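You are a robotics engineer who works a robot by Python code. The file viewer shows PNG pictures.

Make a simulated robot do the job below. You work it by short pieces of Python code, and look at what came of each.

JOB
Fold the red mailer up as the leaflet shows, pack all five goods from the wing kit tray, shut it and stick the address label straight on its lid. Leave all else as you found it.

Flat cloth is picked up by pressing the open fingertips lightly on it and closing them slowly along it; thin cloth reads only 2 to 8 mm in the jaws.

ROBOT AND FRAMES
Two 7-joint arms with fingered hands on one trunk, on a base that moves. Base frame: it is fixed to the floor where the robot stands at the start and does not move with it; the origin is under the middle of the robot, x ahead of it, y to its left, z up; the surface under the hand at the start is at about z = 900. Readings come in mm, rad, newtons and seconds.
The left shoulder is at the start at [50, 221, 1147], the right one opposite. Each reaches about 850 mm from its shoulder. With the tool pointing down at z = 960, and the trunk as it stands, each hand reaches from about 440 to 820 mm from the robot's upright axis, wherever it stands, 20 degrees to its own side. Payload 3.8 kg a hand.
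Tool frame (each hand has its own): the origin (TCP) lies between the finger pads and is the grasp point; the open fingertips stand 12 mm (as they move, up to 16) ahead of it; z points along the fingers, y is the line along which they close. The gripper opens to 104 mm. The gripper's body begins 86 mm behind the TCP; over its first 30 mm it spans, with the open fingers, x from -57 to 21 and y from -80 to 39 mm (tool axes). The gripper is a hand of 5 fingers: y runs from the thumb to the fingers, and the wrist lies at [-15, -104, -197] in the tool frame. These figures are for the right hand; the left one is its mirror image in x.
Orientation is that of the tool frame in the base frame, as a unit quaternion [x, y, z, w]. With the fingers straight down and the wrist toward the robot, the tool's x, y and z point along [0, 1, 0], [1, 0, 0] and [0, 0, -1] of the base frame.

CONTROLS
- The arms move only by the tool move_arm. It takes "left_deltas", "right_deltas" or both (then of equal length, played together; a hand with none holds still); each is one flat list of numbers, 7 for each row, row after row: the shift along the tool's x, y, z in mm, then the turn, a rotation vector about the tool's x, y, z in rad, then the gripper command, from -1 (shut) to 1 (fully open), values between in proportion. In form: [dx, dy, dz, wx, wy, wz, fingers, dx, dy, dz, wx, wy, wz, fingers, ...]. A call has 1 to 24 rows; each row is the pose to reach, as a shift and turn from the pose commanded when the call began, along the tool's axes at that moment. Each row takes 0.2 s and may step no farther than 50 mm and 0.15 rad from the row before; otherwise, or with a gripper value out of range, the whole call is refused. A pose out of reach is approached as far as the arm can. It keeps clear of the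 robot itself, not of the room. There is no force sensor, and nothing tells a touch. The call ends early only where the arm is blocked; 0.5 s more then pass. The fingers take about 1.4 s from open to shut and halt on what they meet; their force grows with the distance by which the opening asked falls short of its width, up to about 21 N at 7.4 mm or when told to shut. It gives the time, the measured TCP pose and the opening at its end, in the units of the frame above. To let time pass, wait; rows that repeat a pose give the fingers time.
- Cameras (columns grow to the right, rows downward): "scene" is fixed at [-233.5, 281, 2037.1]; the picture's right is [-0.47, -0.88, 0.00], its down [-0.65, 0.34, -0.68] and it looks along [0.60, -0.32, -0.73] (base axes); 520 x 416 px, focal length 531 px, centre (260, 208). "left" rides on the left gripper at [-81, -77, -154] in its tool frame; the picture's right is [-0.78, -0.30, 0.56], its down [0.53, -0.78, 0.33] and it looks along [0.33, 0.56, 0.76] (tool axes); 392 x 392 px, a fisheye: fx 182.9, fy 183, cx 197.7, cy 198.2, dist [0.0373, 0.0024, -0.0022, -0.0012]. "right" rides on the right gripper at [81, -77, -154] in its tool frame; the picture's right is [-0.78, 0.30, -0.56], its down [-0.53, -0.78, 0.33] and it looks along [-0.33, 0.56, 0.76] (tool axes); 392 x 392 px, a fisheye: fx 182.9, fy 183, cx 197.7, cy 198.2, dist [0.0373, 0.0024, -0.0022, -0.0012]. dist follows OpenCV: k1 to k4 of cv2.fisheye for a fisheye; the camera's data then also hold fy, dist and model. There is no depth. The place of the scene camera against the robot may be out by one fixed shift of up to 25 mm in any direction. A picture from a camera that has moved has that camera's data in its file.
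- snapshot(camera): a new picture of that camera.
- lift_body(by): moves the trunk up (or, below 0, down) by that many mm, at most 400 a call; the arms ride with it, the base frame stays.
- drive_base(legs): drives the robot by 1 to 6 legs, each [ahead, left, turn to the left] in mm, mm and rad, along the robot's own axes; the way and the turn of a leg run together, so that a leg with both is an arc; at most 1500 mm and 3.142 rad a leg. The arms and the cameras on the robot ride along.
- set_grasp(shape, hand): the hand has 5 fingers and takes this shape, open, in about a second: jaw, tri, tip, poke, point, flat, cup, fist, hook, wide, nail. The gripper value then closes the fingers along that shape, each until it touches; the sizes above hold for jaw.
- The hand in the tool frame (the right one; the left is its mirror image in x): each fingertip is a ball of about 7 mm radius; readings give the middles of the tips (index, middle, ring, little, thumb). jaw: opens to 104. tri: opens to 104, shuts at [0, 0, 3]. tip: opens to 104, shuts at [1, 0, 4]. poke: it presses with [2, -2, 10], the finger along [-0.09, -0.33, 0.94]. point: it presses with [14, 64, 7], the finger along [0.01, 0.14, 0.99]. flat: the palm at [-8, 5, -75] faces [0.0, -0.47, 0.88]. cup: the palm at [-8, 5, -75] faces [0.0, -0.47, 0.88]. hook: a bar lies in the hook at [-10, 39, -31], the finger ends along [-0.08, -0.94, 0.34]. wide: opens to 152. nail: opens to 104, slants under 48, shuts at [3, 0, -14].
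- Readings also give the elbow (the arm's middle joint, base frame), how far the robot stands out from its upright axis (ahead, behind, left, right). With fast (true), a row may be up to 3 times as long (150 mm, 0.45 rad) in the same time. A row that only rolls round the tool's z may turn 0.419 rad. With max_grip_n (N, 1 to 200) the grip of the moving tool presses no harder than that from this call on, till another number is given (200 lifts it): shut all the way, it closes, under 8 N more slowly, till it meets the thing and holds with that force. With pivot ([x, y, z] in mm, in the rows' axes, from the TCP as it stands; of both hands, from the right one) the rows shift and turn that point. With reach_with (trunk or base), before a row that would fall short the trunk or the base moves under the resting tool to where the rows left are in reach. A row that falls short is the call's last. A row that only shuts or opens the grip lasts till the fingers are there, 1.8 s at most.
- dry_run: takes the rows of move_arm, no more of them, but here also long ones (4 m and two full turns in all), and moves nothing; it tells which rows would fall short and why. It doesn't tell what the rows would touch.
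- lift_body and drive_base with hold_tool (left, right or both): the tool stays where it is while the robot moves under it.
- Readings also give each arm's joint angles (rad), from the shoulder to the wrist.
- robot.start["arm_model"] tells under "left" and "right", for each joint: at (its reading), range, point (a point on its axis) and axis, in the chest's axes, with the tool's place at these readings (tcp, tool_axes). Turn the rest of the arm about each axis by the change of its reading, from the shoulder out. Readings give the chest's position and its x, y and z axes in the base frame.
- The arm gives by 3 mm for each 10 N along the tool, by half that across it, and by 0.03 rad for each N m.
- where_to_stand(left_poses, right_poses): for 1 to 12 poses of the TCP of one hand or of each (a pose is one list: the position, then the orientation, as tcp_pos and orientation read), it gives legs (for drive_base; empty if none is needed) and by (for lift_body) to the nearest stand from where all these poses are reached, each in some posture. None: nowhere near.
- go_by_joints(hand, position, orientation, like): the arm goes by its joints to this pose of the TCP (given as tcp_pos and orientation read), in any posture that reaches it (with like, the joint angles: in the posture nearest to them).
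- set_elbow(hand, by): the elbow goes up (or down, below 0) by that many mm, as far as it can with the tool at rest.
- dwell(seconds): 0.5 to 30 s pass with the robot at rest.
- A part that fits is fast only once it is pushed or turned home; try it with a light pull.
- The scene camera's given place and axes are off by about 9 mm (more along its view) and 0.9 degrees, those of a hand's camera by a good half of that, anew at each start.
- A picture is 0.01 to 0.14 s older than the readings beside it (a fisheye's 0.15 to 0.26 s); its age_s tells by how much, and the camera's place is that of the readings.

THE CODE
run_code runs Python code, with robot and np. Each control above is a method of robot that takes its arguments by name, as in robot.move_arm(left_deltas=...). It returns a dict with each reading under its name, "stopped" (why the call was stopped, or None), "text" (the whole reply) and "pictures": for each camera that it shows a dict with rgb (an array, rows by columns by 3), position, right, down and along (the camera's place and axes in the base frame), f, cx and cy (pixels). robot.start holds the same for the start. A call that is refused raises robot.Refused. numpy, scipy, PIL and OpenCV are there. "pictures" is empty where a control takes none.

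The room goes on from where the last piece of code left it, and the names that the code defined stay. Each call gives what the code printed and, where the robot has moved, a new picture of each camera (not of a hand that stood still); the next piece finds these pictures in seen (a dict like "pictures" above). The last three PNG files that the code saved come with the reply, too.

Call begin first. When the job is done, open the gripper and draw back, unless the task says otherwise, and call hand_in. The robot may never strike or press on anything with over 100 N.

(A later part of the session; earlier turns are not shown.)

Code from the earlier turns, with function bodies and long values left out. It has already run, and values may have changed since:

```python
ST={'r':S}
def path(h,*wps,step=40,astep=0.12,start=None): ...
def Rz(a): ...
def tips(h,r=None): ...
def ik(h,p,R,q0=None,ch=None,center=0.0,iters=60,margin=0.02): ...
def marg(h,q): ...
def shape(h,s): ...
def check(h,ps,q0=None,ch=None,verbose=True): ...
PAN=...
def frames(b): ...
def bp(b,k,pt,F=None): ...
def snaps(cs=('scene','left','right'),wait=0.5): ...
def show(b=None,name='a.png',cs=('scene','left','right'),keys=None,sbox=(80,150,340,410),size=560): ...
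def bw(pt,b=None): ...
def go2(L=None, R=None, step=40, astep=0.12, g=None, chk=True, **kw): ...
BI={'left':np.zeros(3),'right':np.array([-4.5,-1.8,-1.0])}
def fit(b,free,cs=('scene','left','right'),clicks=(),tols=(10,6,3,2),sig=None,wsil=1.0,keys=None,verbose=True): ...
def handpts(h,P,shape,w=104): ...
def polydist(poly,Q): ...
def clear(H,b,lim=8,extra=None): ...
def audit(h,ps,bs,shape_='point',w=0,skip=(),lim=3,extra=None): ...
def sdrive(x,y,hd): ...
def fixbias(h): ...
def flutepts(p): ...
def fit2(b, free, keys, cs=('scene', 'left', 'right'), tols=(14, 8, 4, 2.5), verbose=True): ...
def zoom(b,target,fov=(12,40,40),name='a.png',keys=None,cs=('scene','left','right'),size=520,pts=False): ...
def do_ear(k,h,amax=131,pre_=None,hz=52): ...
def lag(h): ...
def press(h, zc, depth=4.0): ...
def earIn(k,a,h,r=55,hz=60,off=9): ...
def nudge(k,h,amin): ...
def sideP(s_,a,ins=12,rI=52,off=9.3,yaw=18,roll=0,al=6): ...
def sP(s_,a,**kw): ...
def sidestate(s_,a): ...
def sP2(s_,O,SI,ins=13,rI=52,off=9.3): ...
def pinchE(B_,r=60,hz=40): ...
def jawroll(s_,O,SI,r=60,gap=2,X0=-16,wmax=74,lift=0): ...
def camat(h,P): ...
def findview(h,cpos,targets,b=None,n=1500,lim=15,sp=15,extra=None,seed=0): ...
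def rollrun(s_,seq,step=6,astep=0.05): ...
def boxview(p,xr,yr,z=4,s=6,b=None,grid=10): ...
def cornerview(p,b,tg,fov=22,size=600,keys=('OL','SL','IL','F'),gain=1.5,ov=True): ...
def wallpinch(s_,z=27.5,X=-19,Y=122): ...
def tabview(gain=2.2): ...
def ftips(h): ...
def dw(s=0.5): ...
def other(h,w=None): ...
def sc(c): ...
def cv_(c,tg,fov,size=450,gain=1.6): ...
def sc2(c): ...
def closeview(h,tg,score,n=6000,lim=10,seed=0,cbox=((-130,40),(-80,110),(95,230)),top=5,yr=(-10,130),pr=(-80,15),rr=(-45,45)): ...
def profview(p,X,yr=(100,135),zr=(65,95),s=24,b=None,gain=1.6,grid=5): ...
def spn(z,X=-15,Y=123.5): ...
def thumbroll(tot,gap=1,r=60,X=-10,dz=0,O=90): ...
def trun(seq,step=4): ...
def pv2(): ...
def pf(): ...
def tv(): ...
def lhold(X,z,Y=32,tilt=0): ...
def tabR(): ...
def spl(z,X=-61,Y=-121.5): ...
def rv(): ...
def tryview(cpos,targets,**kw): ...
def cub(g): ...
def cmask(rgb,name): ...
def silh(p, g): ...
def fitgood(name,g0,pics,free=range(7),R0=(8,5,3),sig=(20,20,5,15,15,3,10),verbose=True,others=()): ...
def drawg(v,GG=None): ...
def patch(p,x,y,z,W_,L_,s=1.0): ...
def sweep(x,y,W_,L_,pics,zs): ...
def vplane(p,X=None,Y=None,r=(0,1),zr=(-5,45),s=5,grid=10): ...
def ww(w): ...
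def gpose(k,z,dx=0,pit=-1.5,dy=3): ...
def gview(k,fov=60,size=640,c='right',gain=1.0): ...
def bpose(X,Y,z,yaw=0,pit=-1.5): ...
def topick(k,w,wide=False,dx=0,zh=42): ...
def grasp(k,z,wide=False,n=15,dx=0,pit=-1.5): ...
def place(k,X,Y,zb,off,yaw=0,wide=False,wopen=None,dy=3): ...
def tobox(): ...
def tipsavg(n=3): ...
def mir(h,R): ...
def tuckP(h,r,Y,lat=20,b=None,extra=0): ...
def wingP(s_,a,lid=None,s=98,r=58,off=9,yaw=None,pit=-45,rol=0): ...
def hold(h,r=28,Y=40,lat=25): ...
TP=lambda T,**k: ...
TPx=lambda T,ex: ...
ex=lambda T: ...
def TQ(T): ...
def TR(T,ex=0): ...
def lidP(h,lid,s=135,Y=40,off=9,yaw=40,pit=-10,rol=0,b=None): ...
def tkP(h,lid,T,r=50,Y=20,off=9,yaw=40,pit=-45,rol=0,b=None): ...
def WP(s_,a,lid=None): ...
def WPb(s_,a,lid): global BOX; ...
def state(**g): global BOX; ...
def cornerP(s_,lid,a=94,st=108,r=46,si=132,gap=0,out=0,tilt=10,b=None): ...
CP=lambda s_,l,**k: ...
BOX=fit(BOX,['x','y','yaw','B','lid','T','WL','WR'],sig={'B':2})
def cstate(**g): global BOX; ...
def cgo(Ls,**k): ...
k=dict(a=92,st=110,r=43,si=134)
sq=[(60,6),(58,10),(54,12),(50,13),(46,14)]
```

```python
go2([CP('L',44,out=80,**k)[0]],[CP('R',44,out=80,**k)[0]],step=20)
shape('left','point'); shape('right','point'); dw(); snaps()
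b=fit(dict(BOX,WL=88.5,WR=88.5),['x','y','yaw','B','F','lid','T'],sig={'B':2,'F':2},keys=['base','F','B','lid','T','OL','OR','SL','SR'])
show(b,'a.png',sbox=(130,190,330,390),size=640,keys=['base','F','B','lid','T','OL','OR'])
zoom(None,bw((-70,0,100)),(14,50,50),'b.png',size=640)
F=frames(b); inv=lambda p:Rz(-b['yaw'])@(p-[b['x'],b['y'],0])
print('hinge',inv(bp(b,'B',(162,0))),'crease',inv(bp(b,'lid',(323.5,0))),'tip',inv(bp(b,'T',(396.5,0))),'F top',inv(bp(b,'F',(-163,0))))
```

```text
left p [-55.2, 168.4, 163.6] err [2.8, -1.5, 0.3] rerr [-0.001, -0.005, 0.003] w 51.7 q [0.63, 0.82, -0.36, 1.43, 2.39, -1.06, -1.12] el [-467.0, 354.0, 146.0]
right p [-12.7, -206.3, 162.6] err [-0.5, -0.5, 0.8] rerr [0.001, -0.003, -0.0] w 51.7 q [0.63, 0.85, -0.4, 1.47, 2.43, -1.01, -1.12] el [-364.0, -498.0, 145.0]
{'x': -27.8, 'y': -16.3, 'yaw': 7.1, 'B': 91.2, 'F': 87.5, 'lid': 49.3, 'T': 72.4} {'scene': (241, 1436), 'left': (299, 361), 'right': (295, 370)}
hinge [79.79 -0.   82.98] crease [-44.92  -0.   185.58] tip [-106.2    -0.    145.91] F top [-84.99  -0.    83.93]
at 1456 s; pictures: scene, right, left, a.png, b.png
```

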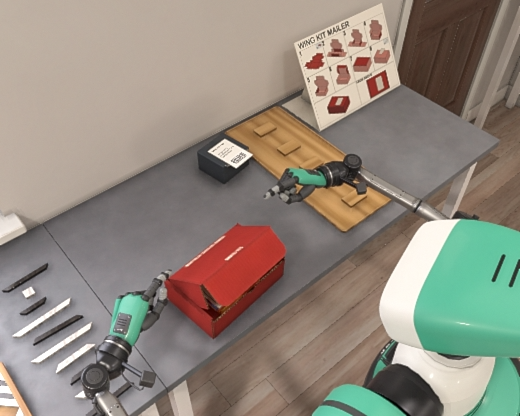

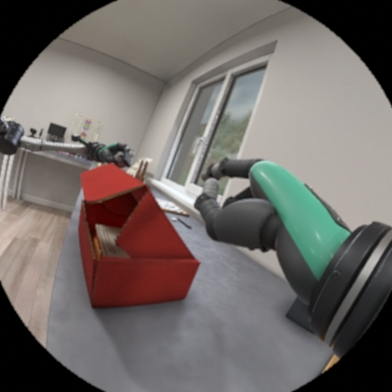

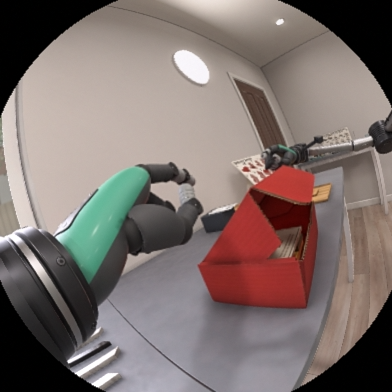

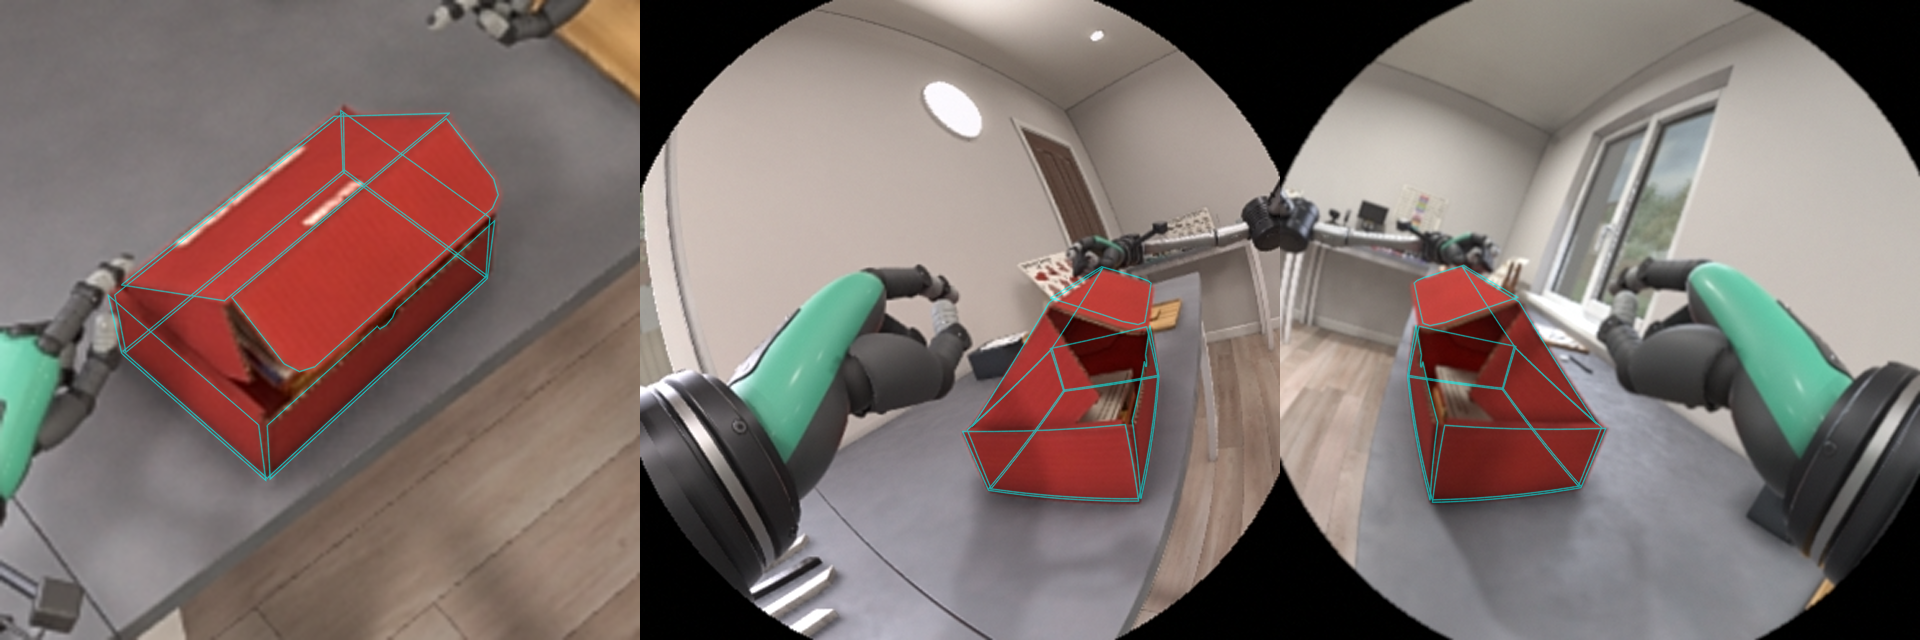

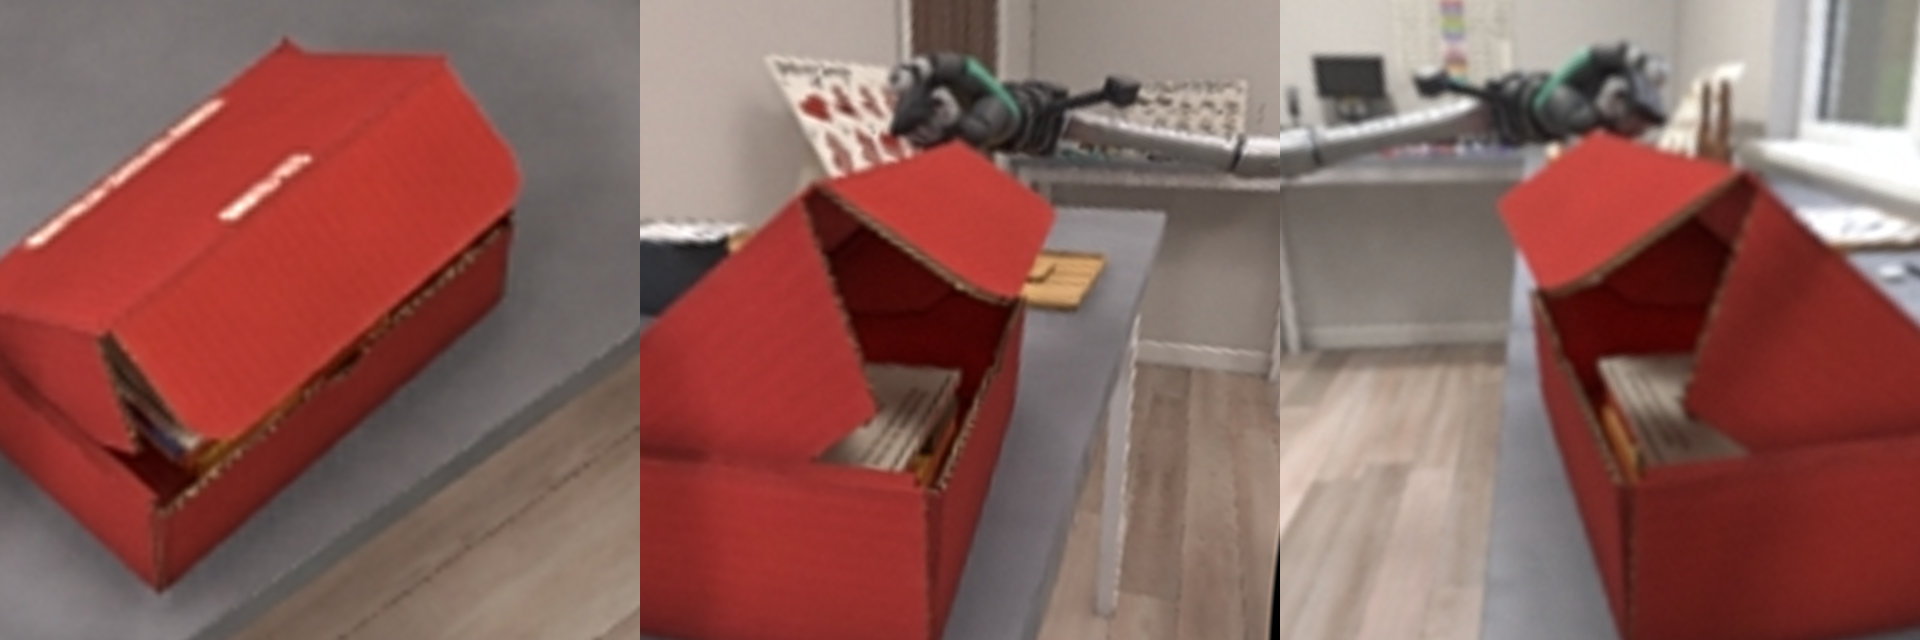

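```python
BOX=dict(b); B5=dict(b); BI['left']=np.zeros(3); BI['right']=np.zeros(3)
LP=lambda l,off=9,s=90: lidP('left',l,s=s,Y=30,off=off,yaw=70,pit=-15,b=B5)
KP=lambda l,T,off=9,r=48: tkP('right',l,T,r=r,Y=0,off=off,yaw=52,pit=-48,b=B5)
seq=[(52,72),(53,85),(54,97),(55,108),(60,108),(66,108)]
WL_=[(bw((20,170,230)),LP(49,30)[0][1]),LP(49,40)[0],LP(49,16)[0]]
WR_=[(bw((-90,-160,190)),KP(49,72)[0][1]),KP(49,72,45)[0],KP(49,72,18)[0]]
for h,W,ps in (('left',WL_,[LP(l) for l,T in seq]),('right',WR_,[KP(l,T) for l,T in seq])):
    tr=path(h,*W,step=15); check(h,tr+[p[0] for p in ps])
    audit(h,tr,[BOX]*len(tr),'point',0)
    audit(h,[p[0] for p in ps],[dict(B5,lid=l,T=T) for l,T in seq],'point',0,skip=('index-lid' if h=='left' else 'index-T',))
for l,T in seq:
    print(clear(handpts('right',KP(l,T)[0],'point',0),dict(B5,lid=l,T=T),0,handpts('left',LP(l)[0],'point',0)),np.round(inv(bp(dict(B5,lid=l,T=T),'T',(396.5,0))),1))
go2(WL_,WR_,step=25)
for i in range(2): fixbias('left'); fixbias('right')
def tstate(**g):
    global BOX
    dw(); snaps(); BOX.update(g); BOX=fit(BOX,['x','y','yaw','B','lid','T'],sig={'B':1.5},keys=KEYS)
    F=frames(BOX); iv=lambda p:np.round(Rz(-BOX['yaw'])@(p-[BOX['x'],BOX['y'],0]),1)
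    print('hinge',iv(bp(BOX,'B',(162,0))),'crease',iv(bp(BOX,'lid',(323.5,0))),'tip',iv(bp(BOX,'T',(396.5,0))),'F top',iv(bp(BOX,'F',(-163,0))))
    R_,t_=F['lid']; print('left',np.round((tips('left')[0]-t_)@R_-[162,0,0],1),np.round(lag('left')-BI['left'],1))
    R_,t_=F['T']; print('right',np.round((tips('right')[0]-t_)@R_-[323.5,0,0],1),np.round(lag('right')-BI['right'],1))
    show(BOX,'a.png',sbox=(130,190,330,390),size=640,keys=KEYS)
    zoom(None,bw((-75,0,100)),(14,55,55),'b.png',size=640)
KEYS=['base','F','B','lid','T','OL','OR','SL','SR']
tstate()
```

```text
check left True margin,joint,row (0.54, 5, 0) q end [1.09, 0.77, -0.88, 1.59, 1.7, -1.08, -0.67]
  audit left {'index-lid': 7.6, 'thumb-lid': 0.6, 'thumb-WL': 6.2}
Traceback (most recent call last):
  File "code232", line 9, in <module>
    audit(h,tr,[BOX]*len(tr),'point',0)
    ~~~~~^^^^^^^^^^^^^^^^^^^^^^^^^^^^^^
  File "code68", line 16, in audit
    if worst and min(worst.values())<lim: raise Unreach('audit')
                                          ^^^^^^^^^^^^^^^^^^^^^^
Unreach: audit
at 1456 s; pictures: none, as the robot has not moved
```

```python
LP=lambda l,off=9,s=90: lidP('left',l,s=s,Y=30,off=off,yaw=80,pit=0,b=B5)
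WL_=[(bw((20,170,230)),LP(49,30)[0][1]),LP(49,40)[0],LP(49,16)[0]]
for h,W,ps in (('left',WL_,[LP(l) for l,T in seq]),('right',WR_,[KP(l,T) for l,T in seq])):
    tr=path(h,*W,step=15); check(h,tr+[p[0] for p in ps])
    audit(h,tr,[BOX]*len(tr),'point',0)
    audit(h,[p[0] for p in ps],[dict(B5,lid=l,T=T) for l,T in seq],'point',0,skip=('index-lid' if h=='left' else 'index-T',))
for l,T in seq:
    print(clear(handpts('right',KP(l,T)[0],'point',0),dict(B5,lid=l,T=T),0,handpts('left',LP(l)[0],'point',0)),np.round(inv(bp(dict(B5,lid=l,T=T),'T',(396.5,0))),1))
go2(WL_,WR_,step=25)
for i in range(2): fixbias('left'); fixbias('right')
def tstate(**g):
    global BOX
    dw(); snaps(); BOX.update(g); BOX=fit(BOX,['x','y','yaw','B','lid','T'],sig={'B':1.5},keys=KEYS)
    F=frames(BOX); iv=lambda p:np.round(Rz(-BOX['yaw'])@(p-[BOX['x'],BOX['y'],0]),1)
    print('hinge',iv(bp(BOX,'B',(162,0))),'crease',iv(bp(BOX,'lid',(323.5,0))),'tip',iv(bp(BOX,'T',(396.5,0))),'F top',iv(bp(BOX,'F',(-163,0))))
    R_,t_=F['lid']; print('left',np.round((tips('left')[0]-t_)@R_-[162,0,0],1),np.round(lag('left')-BI['left'],1))
    R_,t_=F['T']; print('right',np.round((tips('right')[0]-t_)@R_-[323.5,0,0],1),np.round(lag('right')-BI['right'],1))
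    show(BOX,'a.png',sbox=(130,190,330,390),size=640,keys=KEYS)
    zoom(None,bw((-75,0,100)),(14,55,55),'b.png',size=640)
KEYS=['base','F','B','lid','T','OL','OR','SL','SR']
tstate()
```

```text
check left True margin,joint,row (0.37, 6, 8) q end [1.32, 0.6, -0.99, 1.35, 1.64, -1.4, -0.75]
  audit left {'index-lid': 7.6}
  audit left {'thumb-lid': 11.7}
  check right True margin,joint,row (0.15, 4, 15) q end [0.95, 1.12, -1.44, 2.1, 1.63, 0.23, -0.56]
  audit right {'curl-T': -6.4, 'index-T': 10.2}
Traceback (most recent call last):
  File "code233", line 5, in <module>
    audit(h,tr,[BOX]*len(tr),'point',0)
    ~~~~~^^^^^^^^^^^^^^^^^^^^^^^^^^^^^^
  File "code68", line 16, in audit
    if worst and min(worst.values())<lim: raise Unreach('audit')
                                          ^^^^^^^^^^^^^^^^^^^^^^
Unreach: audit
at 1456 s; pictures: none, as the robot has not moved
```

```python
qR=np.array(ST['r']['right_joint angles'])
for l,T in [(49,72),(53,85),(55,108),(66,108)]:
    res=[]
    for yw in (40,52,65):
        for pt in (-5,-20,-35,-50):
            for rl in (-20,0,20):
                P,bb=tkP('right',l,T,r=48,Y=0,yaw=yw,pit=pt,rol=rl,b=B5)
                H=handpts('right',P,'point',0); c=clear(H,bb,30); c.pop('index-T',None); c={k:v for k,v in c.items() if not k.startswith('index')}
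                hi=handpts('right',P,'point',0)['index']; R_,t_=frames(bb)['T']; d=(polydist(PAN['T'][3],(hi[:,:3]-t_)@R_)-hi[:,3])
                q,e,er=ik('right',*P,qR,center=0.2,iters=40)
                res.append((round(min(list(c.values())+[30]),1),round(float(marg('right',q)) if e<1 else -1,2),yw,pt,rl,round(float(d.min()),1)))
    print(l,T,sorted([r for r in res if r[0]>7 and r[5]>1.2],key=lambda r:-r[1])[:8])
```

```text
49 72 []
53 85 []
55 108 []
66 108 []
at 1456 s; pictures: none, as the robot has not moved
```

```python
for l,T in [(49,72),(53,85),(55,108),(66,108)]:
    res=[]
    for yw in (40,52,65):
        for pt in (-5,-20,-35,-50):
            for rl in (-20,0,20):
                P,bb=tkP('right',l,T,r=48,Y=0,yaw=yw,pit=pt,rol=rl,b=B5)
                H=handpts('right',P,'point',0); c=clear(H,bb,30); c={k:v for k,v in c.items() if not k.startswith('index')}
                hi=H['index']; R_,t_=frames(bb)['T']; d=(polydist(PAN['T'][3],(hi[:,:3]-t_)@R_)-hi[:,3])
                q,e,er=ik('right',*P,qR,center=0.2,iters=40)
                res.append((round(min(list(c.values())+[30]),1),round(float(marg('right',q)) if e<1 else -1,2),yw,pt,rl,round(float(d.min()),1)))
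    print(l,T,sorted([r for r in res if r[0]>7 and r[5]>-0.3],key=lambda r:-r[1])[:9], max(r[5] for r in res))
```

```text
49 72 [(10.3, 0.51, 65, -5, 0, 0.3), (18.1, 0.37, 52, -5, 0, 0.3), (30, 0.29, 65, -5, -20, 0.2), (25.7, 0.27, 40, -5, 0, 0.3), (10.3, 0.24, 52, -20, 0, 0.3), (30, 0.21, 52, -5, -20, 0.2), (20.2, 0.19, 65, -20, -20, 0.2), (30, 0.18, 40, -5, -20, 0.2), (7.9, 0.18, 65, -35, -20, 0.2)] 0.4
53 85 [(7.8, 0.36, 52, -5, 0, 0.3), (18.9, 0.28, 65, -5, -20, 0.3), (18.6, 0.26, 40, -5, 0, 0.3), (28.7, 0.2, 52, -5, -20, 0.3), (14.1, 0.2, 65, -20, -20, 0.3), (30, 0.18, 40, -5, -20, 0.2), (8.6, 0.16, 52, -50, -20, 0.3), (14.9, 0.13, 40, -20, 0, 0.3), (19.9, 0.1, 40, -50, -20, 0.2)] 0.4
55 108 [(8.9, 0.25, 52, -5, -20, 0.3), (9.9, 0.24, 52, -50, -20, 0.3), (20.6, 0.22, 40, -5, -20, 0.3), (7.3, 0.18, 40, -20, 0, 0.3), (24.9, 0.18, 40, -50, -20, 0.3), (12.2, 0.14, 52, -20, -20, 0.3), (25.5, 0.09, 40, -20, -20, 0.3), (12.5, 0.02, 52, -35, -20, 0.3), (27.0, -1, 40, -35, -20, 0.3)] 0.4
66 108 [(7.3, 0.29, 52, -50, -20, 0.3), (18.9, 0.23, 40, -50, -20, 0.3), (11.5, 0.2, 40, -5, -20, 0.3), (19.2, 0.1, 40, -20, -20, 0.3), (8.7, 0.06, 52, -35, -20, 0.3), (23.7, 0.02, 40, -35, -20, 0.3)] 0.4
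at 1456 s; pictures: none, as the robot has not moved
```

```python
KP=lambda l,T,off=9,r=48: tkP('right',l,T,r=r,Y=0,off=off,yaw=42,pit=-4,rol=-20,b=B5)
P,bb=KP(66,108); hi=handpts('right',P,'point',0)['index']; R_,t_=frames(bb)['T']; print(np.round(polydist(PAN['T'][3],(hi[:,:3]-t_)@R_)-hi[:,3],1)); print(np.round(Rz(-B5['yaw'])@P[1],2))
WR_=[(bw((-30,-190,240)),KP(49,72)[0][1]),(KP(49,72,35)[0][0]+[15,0,15],KP(49,72)[0][1]),KP(49,72,18)[0]]
for h,W,ps in (('left',WL_,[LP(l) for l,T in seq]),('right',WR_,[KP(l,T) for l,T in seq])):
    tr=path(h,*W,step=15); ok,_=check(h,tr+[p[0] for p in ps]); assert ok
    audit(h,tr,[BOX]*len(tr),'point',0)
    audit(h,[p[0] for p in ps],[dict(B5,lid=l,T=T) for l,T in seq],'point',0,skip=('index-lid' if h=='left' else 'index-T',))
for l,T in seq:
    c=clear(handpts('right',KP(l,T)[0],'point',0),dict(B5,lid=l,T=T),0,handpts('left',LP(l)[0],'point',0)); print(c,np.round(inv(bp(dict(B5,lid=l,T=T),'T',(396.5,0))),1)); assert not [k for k in c if 'other' in k]
go2(WL_,WR_,step=25)
for i in range(2): fixbias('left'); fixbias('right')
def tstate(**g):
    global BOX
    dw(); snaps(); BOX.update(g); BOX=fit(BOX,['x','y','yaw','B','lid','T'],sig={'B':1.5},keys=KEYS)
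    F=frames(BOX); iv=lambda p:np.round(Rz(-BOX['yaw'])@(p-[BOX['x'],BOX['y'],0]),1)
    print('hinge',iv(bp(BOX,'B',(162,0))),'crease',iv(bp(BOX,'lid',(323.5,0))),'tip',iv(bp(BOX,'T',(396.5,0))),'F top',iv(bp(BOX,'F',(-163,0))))
    R_,t_=F['lid']; print('left',np.round((tips('left')[0]-t_)@R_-[162,0,0],1),np.round(lag('left')-BI['left'],1))
    R_,t_=F['T']; print('right',np.round((tips('right')[0]-t_)@R_-[323.5,0,0],1),np.round(lag('right')-BI['right'],1))
    show(BOX,'a.png',sbox=(130,190,330,390),size=640,keys=KEYS)
    zoom(None,bw((-75,0,100)),(14,55,55),'b.png',size=640)
KEYS=['base','F','B','lid','T','OL','OR','SL','SR']
tstate()
```

```text
[49.7 42.1 34.9 28.4 22.3 16.3 10.8  5.2  0.3]
[[-0.61  0.74  0.28]
 [ 0.71  0.67 -0.21]
 [-0.34  0.07 -0.94]]
  check left True margin,joint,row (0.37, 6, 8) q end [1.32, 0.6, -0.99, 1.35, 1.64, -1.4, -0.75]
  audit left {'index-lid': 7.6}
  audit left {'thumb-lid': 11.7}
  check right True margin,joint,row (0.18, 4, 25) q end [1.23, 0.77, -1.25, 2.3, 0.65, -1.42, 0.6]
  audit right {'index-T': 10.1}
  audit right {'index-F': 8.9, 'curl-lid': 9.0, 'curl-T': 9.0}
{} [-109.2    0.   137.6]
{} [-98.9  -0.  122.1]
{} [-86.9   0.  110.5]
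{} [-74.3  -0.  102.5]
{} [-75.4   0.   89. ]
{} [-75.2  -0.   72.8]
left p [-15.8, 79.8, 152.3] err [0.2, -0.5, -0.6] rerr [-0.004, 0.002, -0.001] w 96.0 q [1.4, 0.53, -0.99, 1.21, 1.66, -1.45, -0.79] el [-331.0, 289.0, 255.0]
right p [-154.5, -84.0, 175.6] err [-1.4, 0.2, -0.7] rerr [0.002, 0.003, 0.003] w 0.0 q [1.35, 0.72, -1.1, 2.33, 0.85, -1.58, 0.58] el [-270.0, -445.0, 247.0]
  bias left [ 0.05 -0.4  -0.19]
  bias right [-1.01  0.2  -0.27]
  bias left [ 0.07 -0.52 -0.25]
  bias right [-1.33  0.2  -0.35]
{'x': -28.5, 'y': -17.4, 'yaw': 7.2, 'B': 89.9, 'lid': 51.4, 'T': 71.8} {'scene': (194, 1390), 'left': (321, 404), 'right': (284, 404)}
hinge [81.7 -0.  83. ] crease [-44.3  -0.  184. ] tip [-105.5   -0.   144.2] F top [-85.   -0.   83.9]
left [ 91.2  31.7 -16.4] [ 0.  -0.1 -0. ]
right [ 47.6   2.3 -20.6] [-0.1 -0.  -0. ]
at 1465 s; pictures: scene, right, left, a.png, b.png
```

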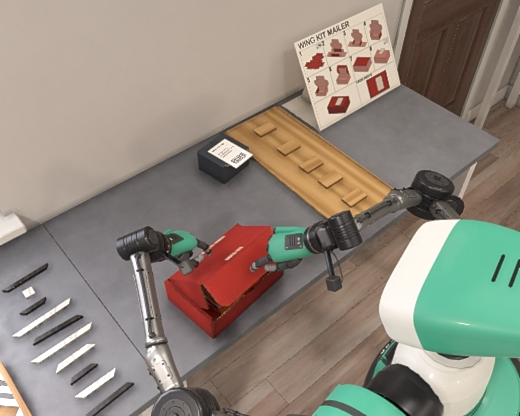

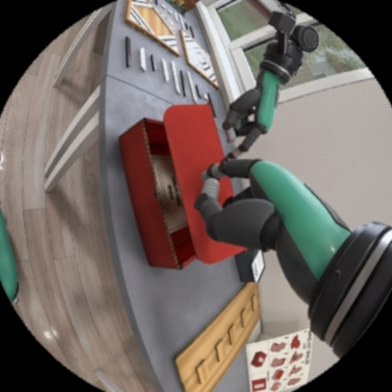

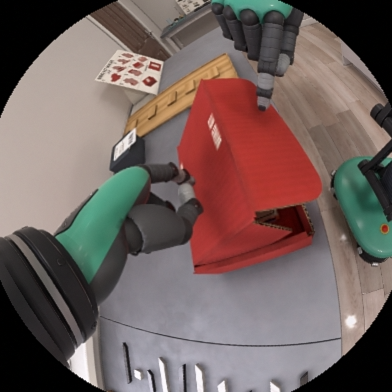

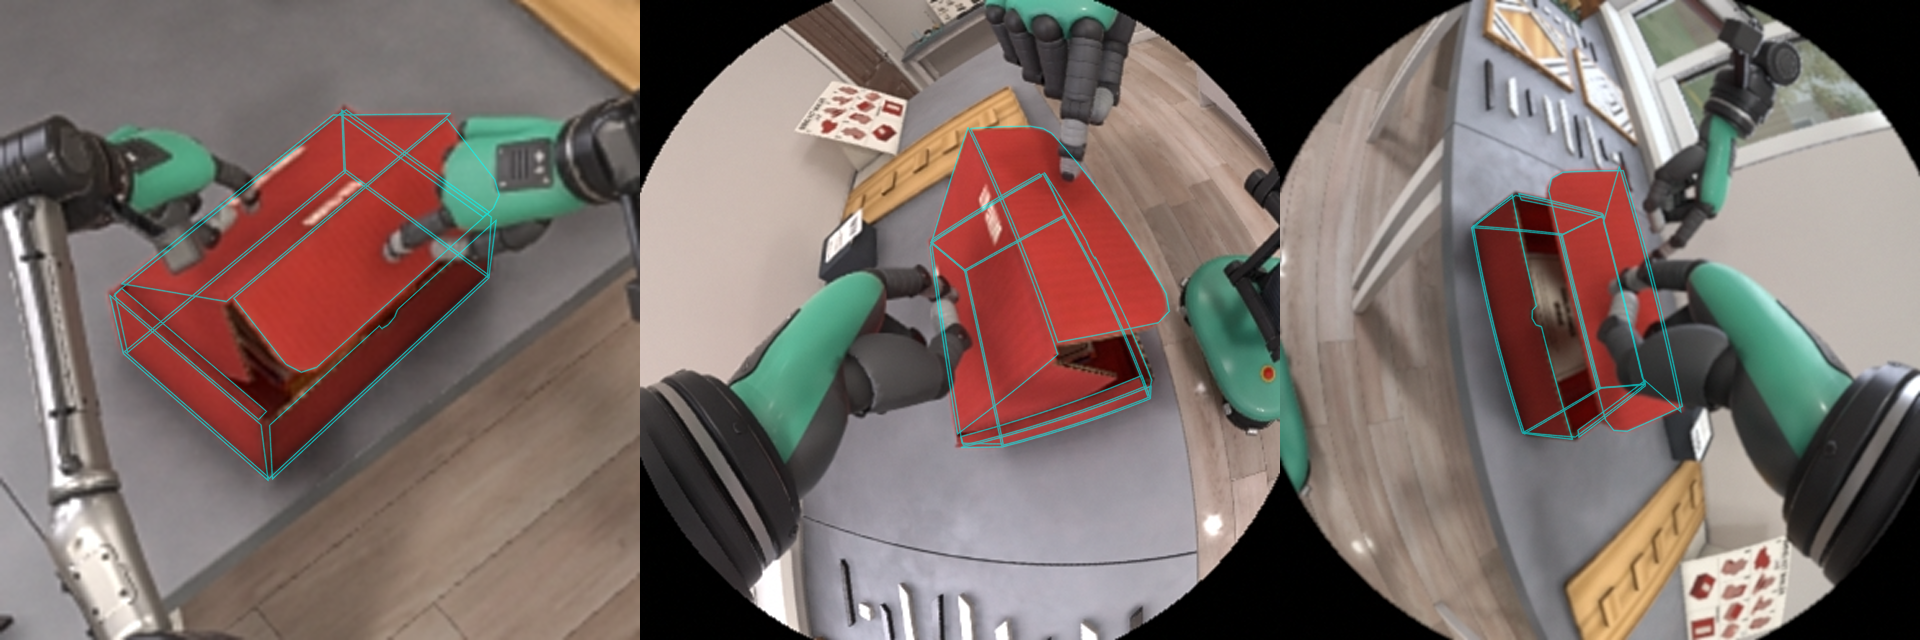

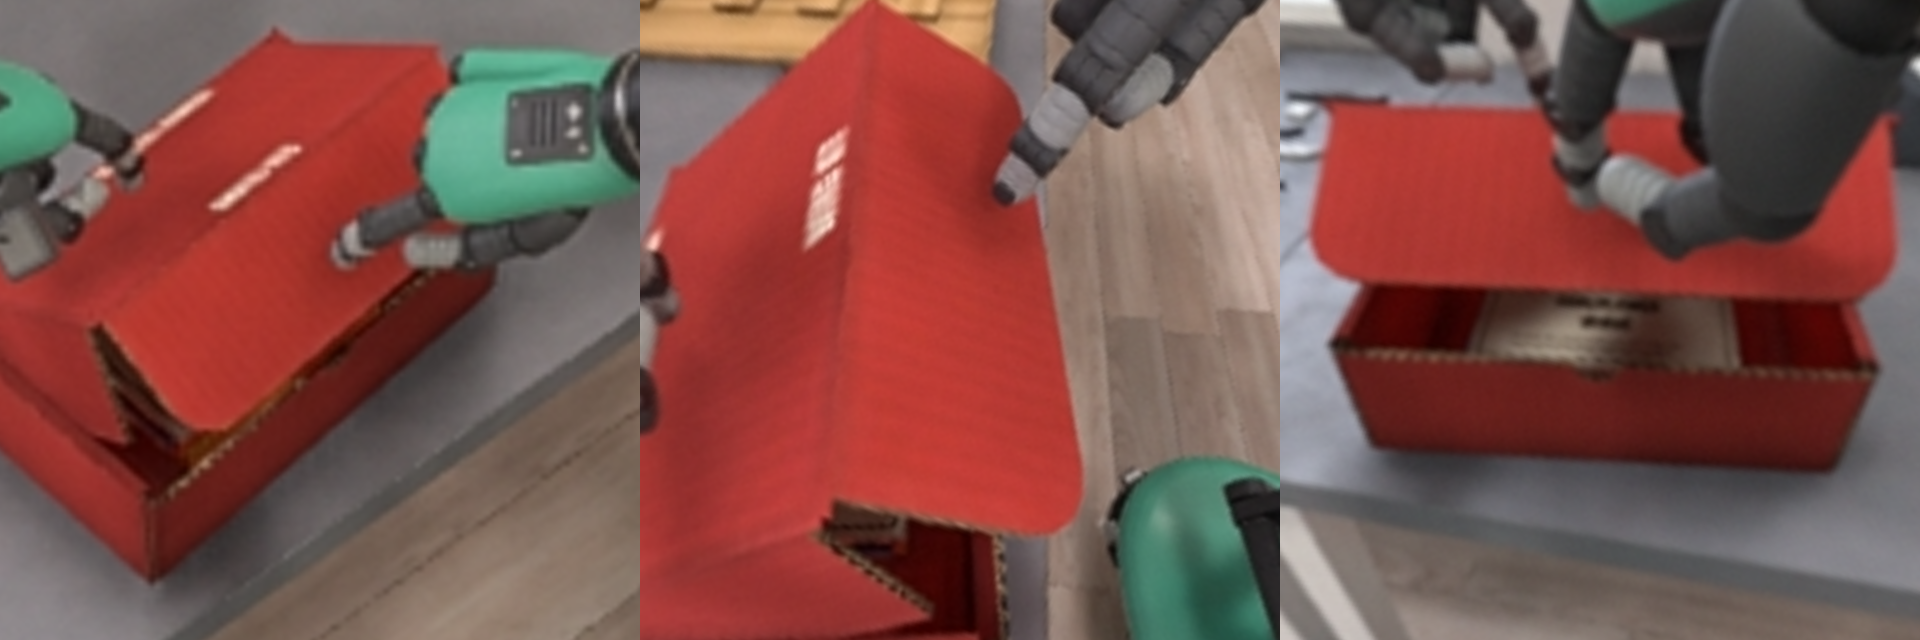

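```python
sq=[(51,66),(52,72),(53,79),(53.5,86),(54,92),(54.5,98)]
go2([LP(l)[0] for l,T in sq],[KP(l,T)[0] for l,T in sq],step=8); dw()
tstate(lid=56,T=96)
```

```text
left p [-26.5, 80.7, 142.2] err [0.1, 1.2, 0.8] rerr [-0.004, 0.002, -0.004] w 96.0 q [1.36, 0.56, -0.98, 1.28, 1.66, -1.43, -0.78] el [-339.0, 302.0, 247.0]
right p [-140.9, -81.9, 135.6] err [-0.6, 1.1, 0.0] rerr [0.003, 0.002, 0.002] w 96.1 q [1.26, 0.74, -1.17, 2.3, 0.74, -1.48, 0.56] el [-281.0, -456.0, 229.0]
{'x': -28.8, 'y': -17.3, 'yaw': 7.5, 'B': 89.9, 'lid': 55.3, 'T': 96.4} {'scene': (231, 1406), 'left': (319, 377), 'right': (270, 389)}
hinge [81.6  0.  83. ] crease [-51.    0.  175.2] tip [-85.7   0.  111. ] F top [-85.   -0.   83.9]
left [92.8 31.3 -7.1] [-1.8  0.1  0.7]
right [50.1  1.4 -7.5] [-0.1 -0.1 -0.6]
at 1469 s; pictures: scene, right, left, a.png, b.png
```

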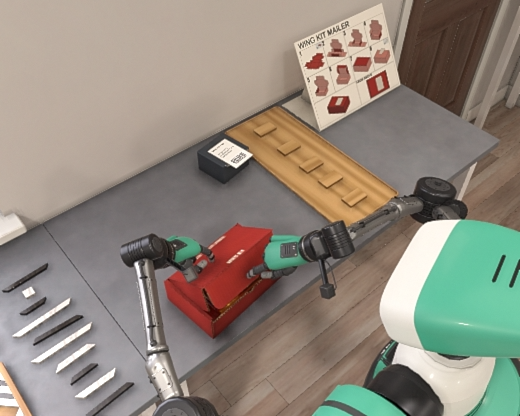

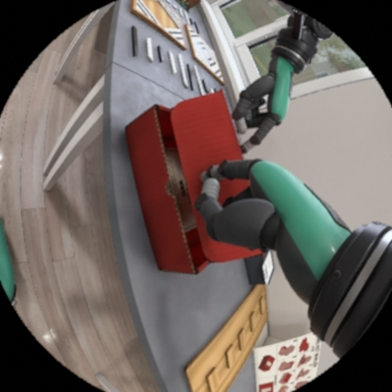

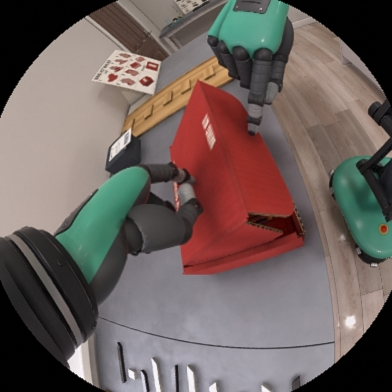

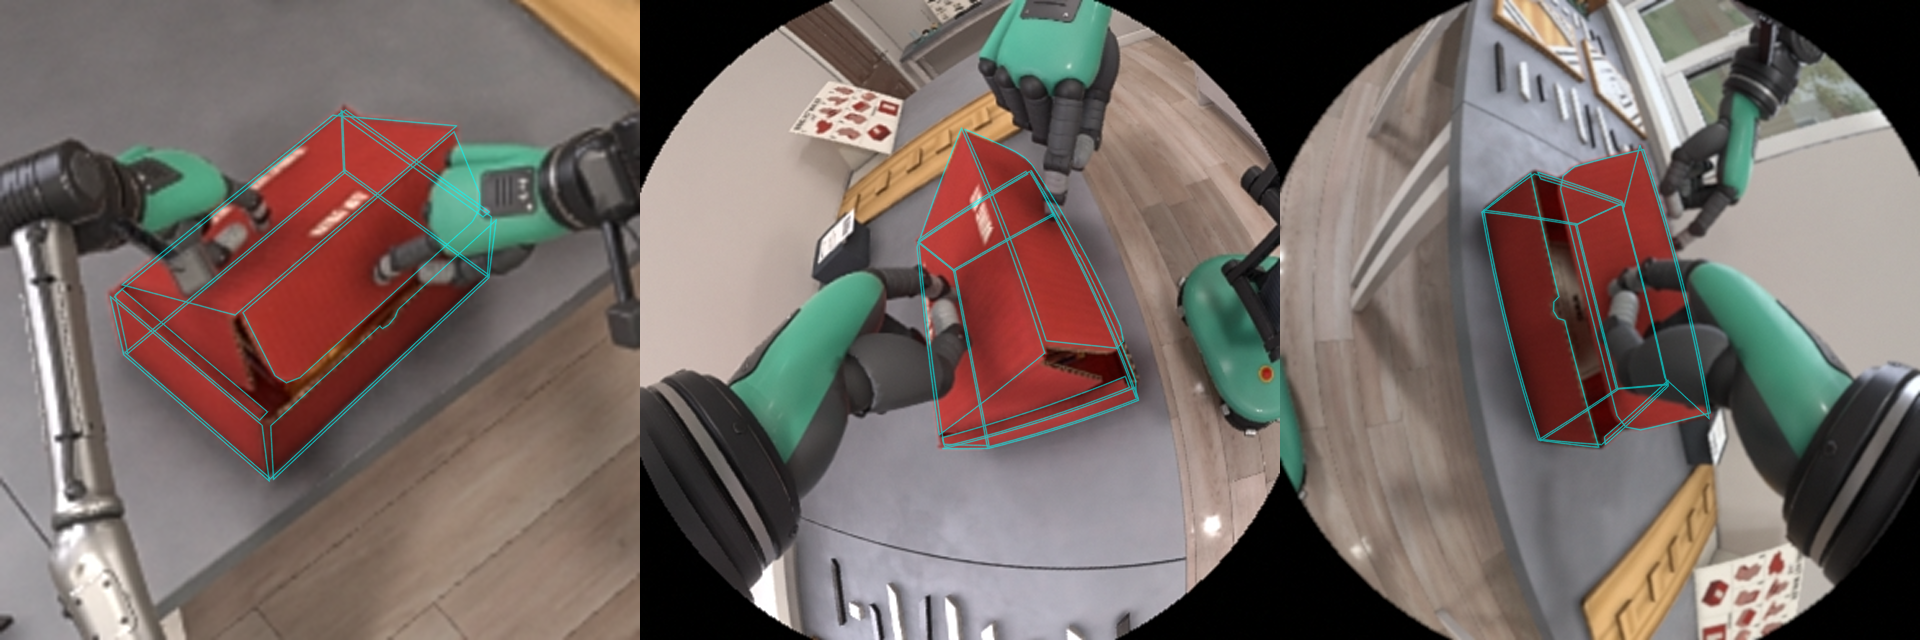

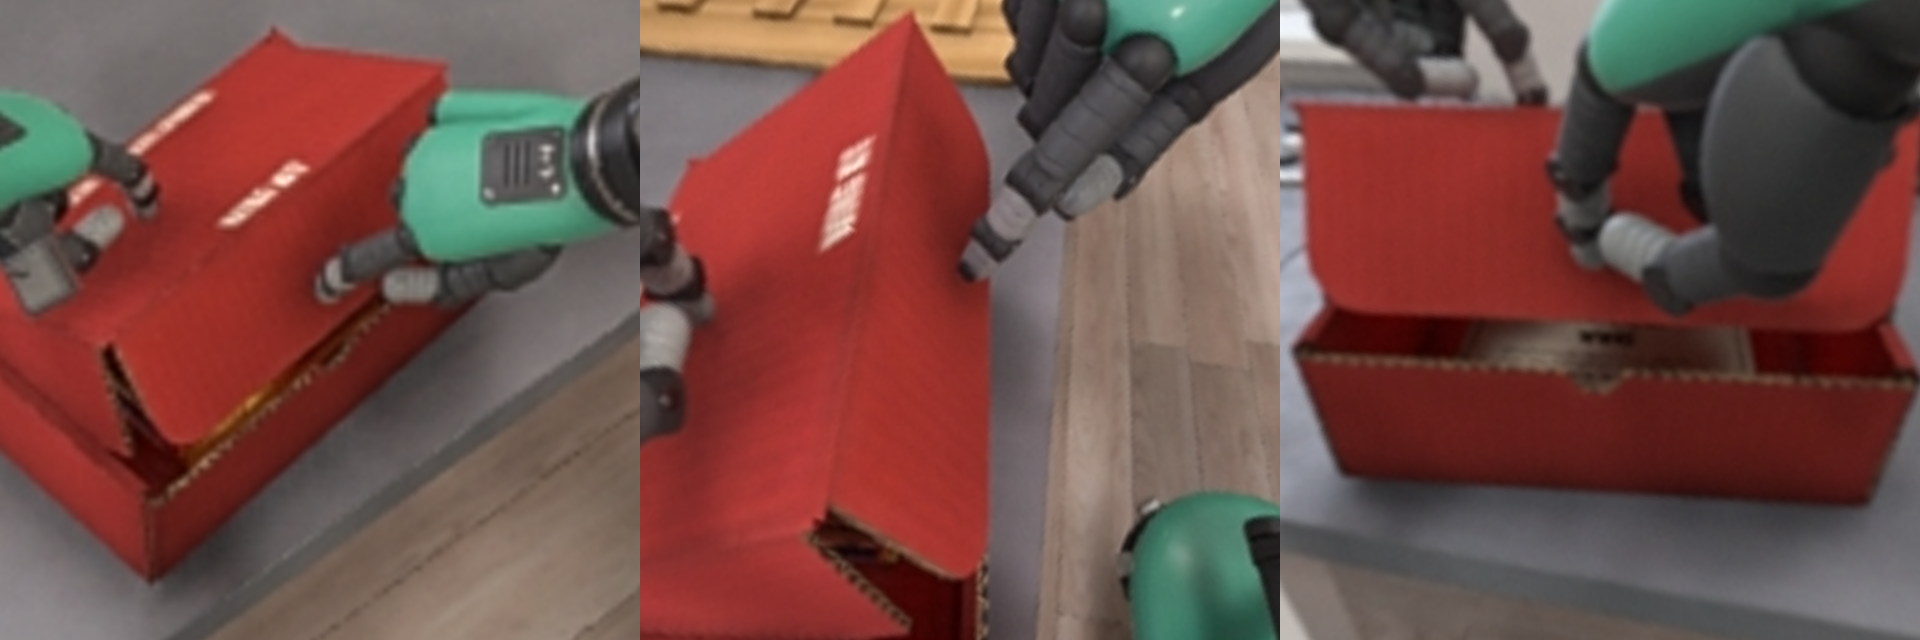

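```python
sq=[(55.5,102),(57,106),(59,107),(60.5,107)]
go2([LP(l)[0] for l,T in sq],[KP(l,T,r=46)[0] for l,T in sq],step=8); dw()
tstate(lid=61,T=105)
```

```text
left p [-31.6, 79.2, 136.0] err [0.9, 0.4, 2.2] rerr [-0.004, -0.0, 0.0] w 96.0 q [1.34, 0.58, -0.98, 1.32, 1.65, -1.41, -0.76] el [-342.0, 304.0, 244.0]
right p [-138.5, -80.9, 117.3] err [-1.2, 2.0, 0.5] rerr [0.005, 0.001, -0.003] w 0.0 q [1.23, 0.75, -1.2, 2.29, 0.69, -1.45, 0.57] el [-283.0, -458.0, 223.0]
{'x': -29.3, 'y': -17.4, 'yaw': 7.5, 'B': 89.6, 'lid': 59.5, 'T': 104.4} {'scene': (235, 1418), 'left': (364, 459), 'right': (296, 361)}
hinge [82.1 -0.  83. ] crease [-56.4  -0.  166. ] tip [-77.1   0.   96. ] F top [-85.   -0.   83.9]
left [91.9 31.9 -7.2] [0.7 1.1 2.2]
right [53.2  2.2 -8.4] [-0.   1.6  0.9]
at 1473 s; pictures: scene, right, left, a.png, b.png
```

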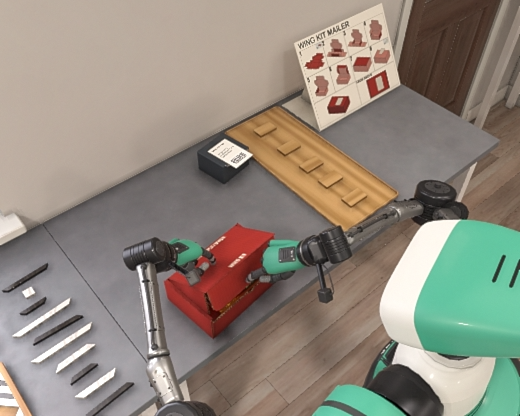

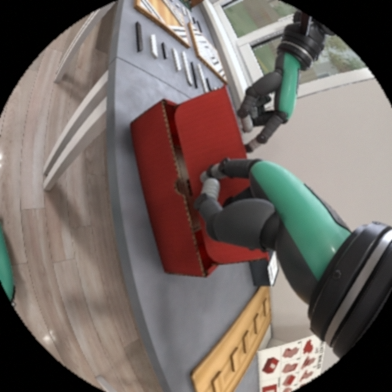

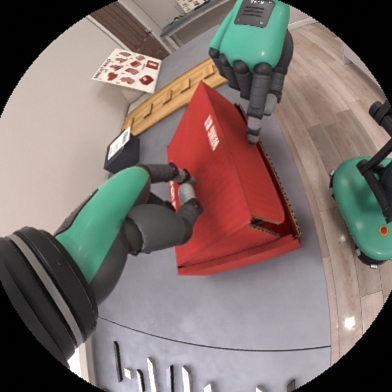

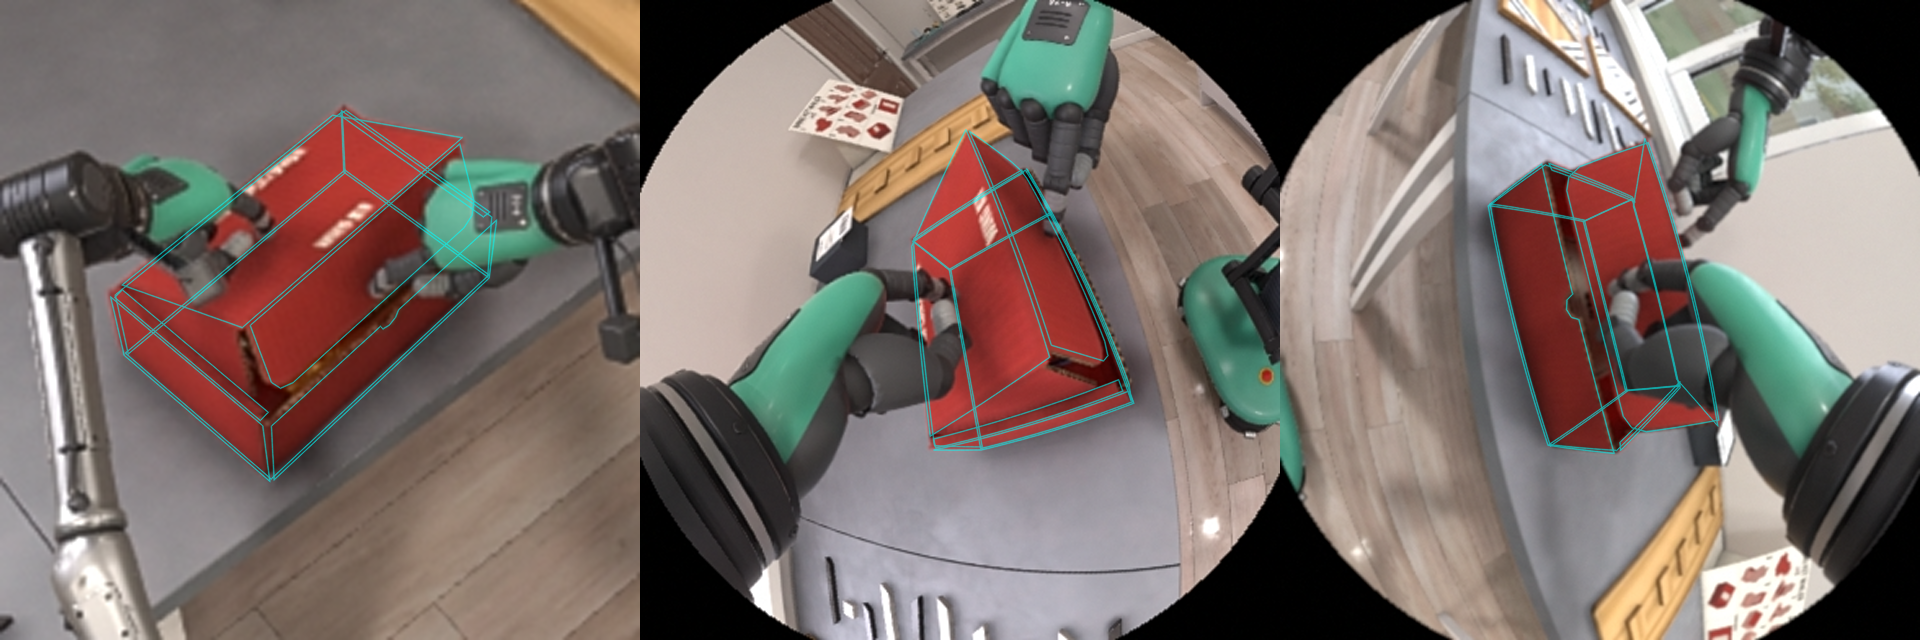

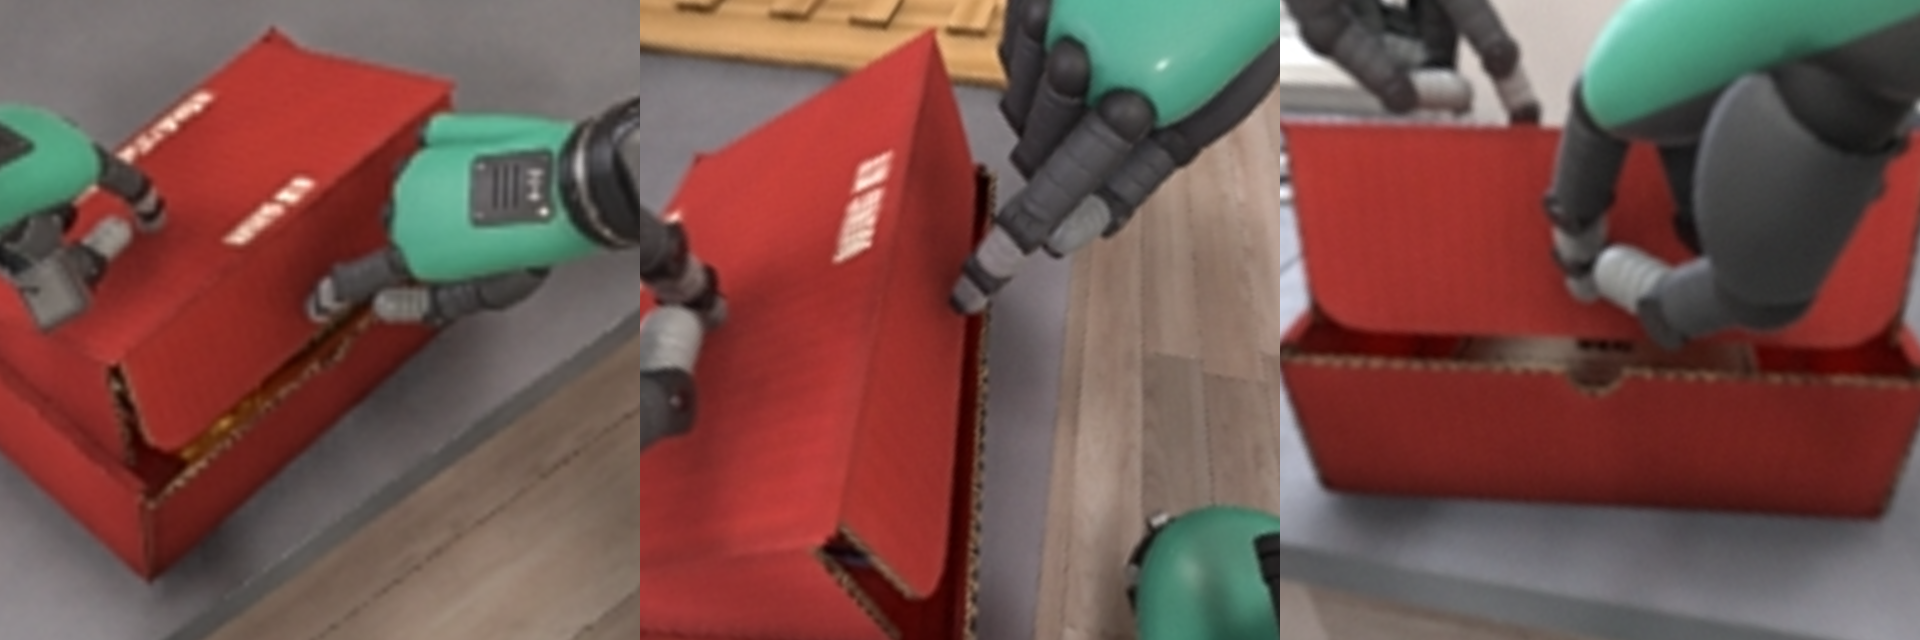

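```python
sq=[(63,62,107,46),(65.5,64,107,46),(68,66,106.5,45),(71,68.5,106,40)]
for l,l2,T,r in sq:
    go2([LP(l)[0]],[KP(l2,T,r=r)[0]],step=8,verbose=False); print(l,np.round(lag('left')-BI['left'],1),np.round(lag('right')-BI['right'],1))
dw(); tstate(lid=69,T=104)
```

```text
63 [ 0.  -0.6  1.5] [-0.3  2.9 -1. ]
65.5 [0.2 0.4 2.4] [-0.5  0.7 -0.5]
68 [ 0.8 -1.2  1.6] [ 1.2  1.5 -0.8]
71 [0.3 0.9 2.9] [ 0.3  2.2 -1.1]
{'x': -28.1, 'y': -18.6, 'yaw': 7.0, 'B': 89.1, 'lid': 69.5, 'T': 105.1} {'scene': (186, 1449), 'left': (328, 450), 'right': (235, 264)}
hinge [82.8  0.  83. ] crease [-67.6   0.  142. ] tip [-75.6  -0.   69.4] F top [-85.   -0.   83.9]
left [93.  32.7 -3.8] [0.5 0.1 1.5]
right [ 44.7   4.7 -10.2] [ 0.4  2.1 -1.2]
at 1483 s; pictures: scene, right, left, a.png, b.png
```

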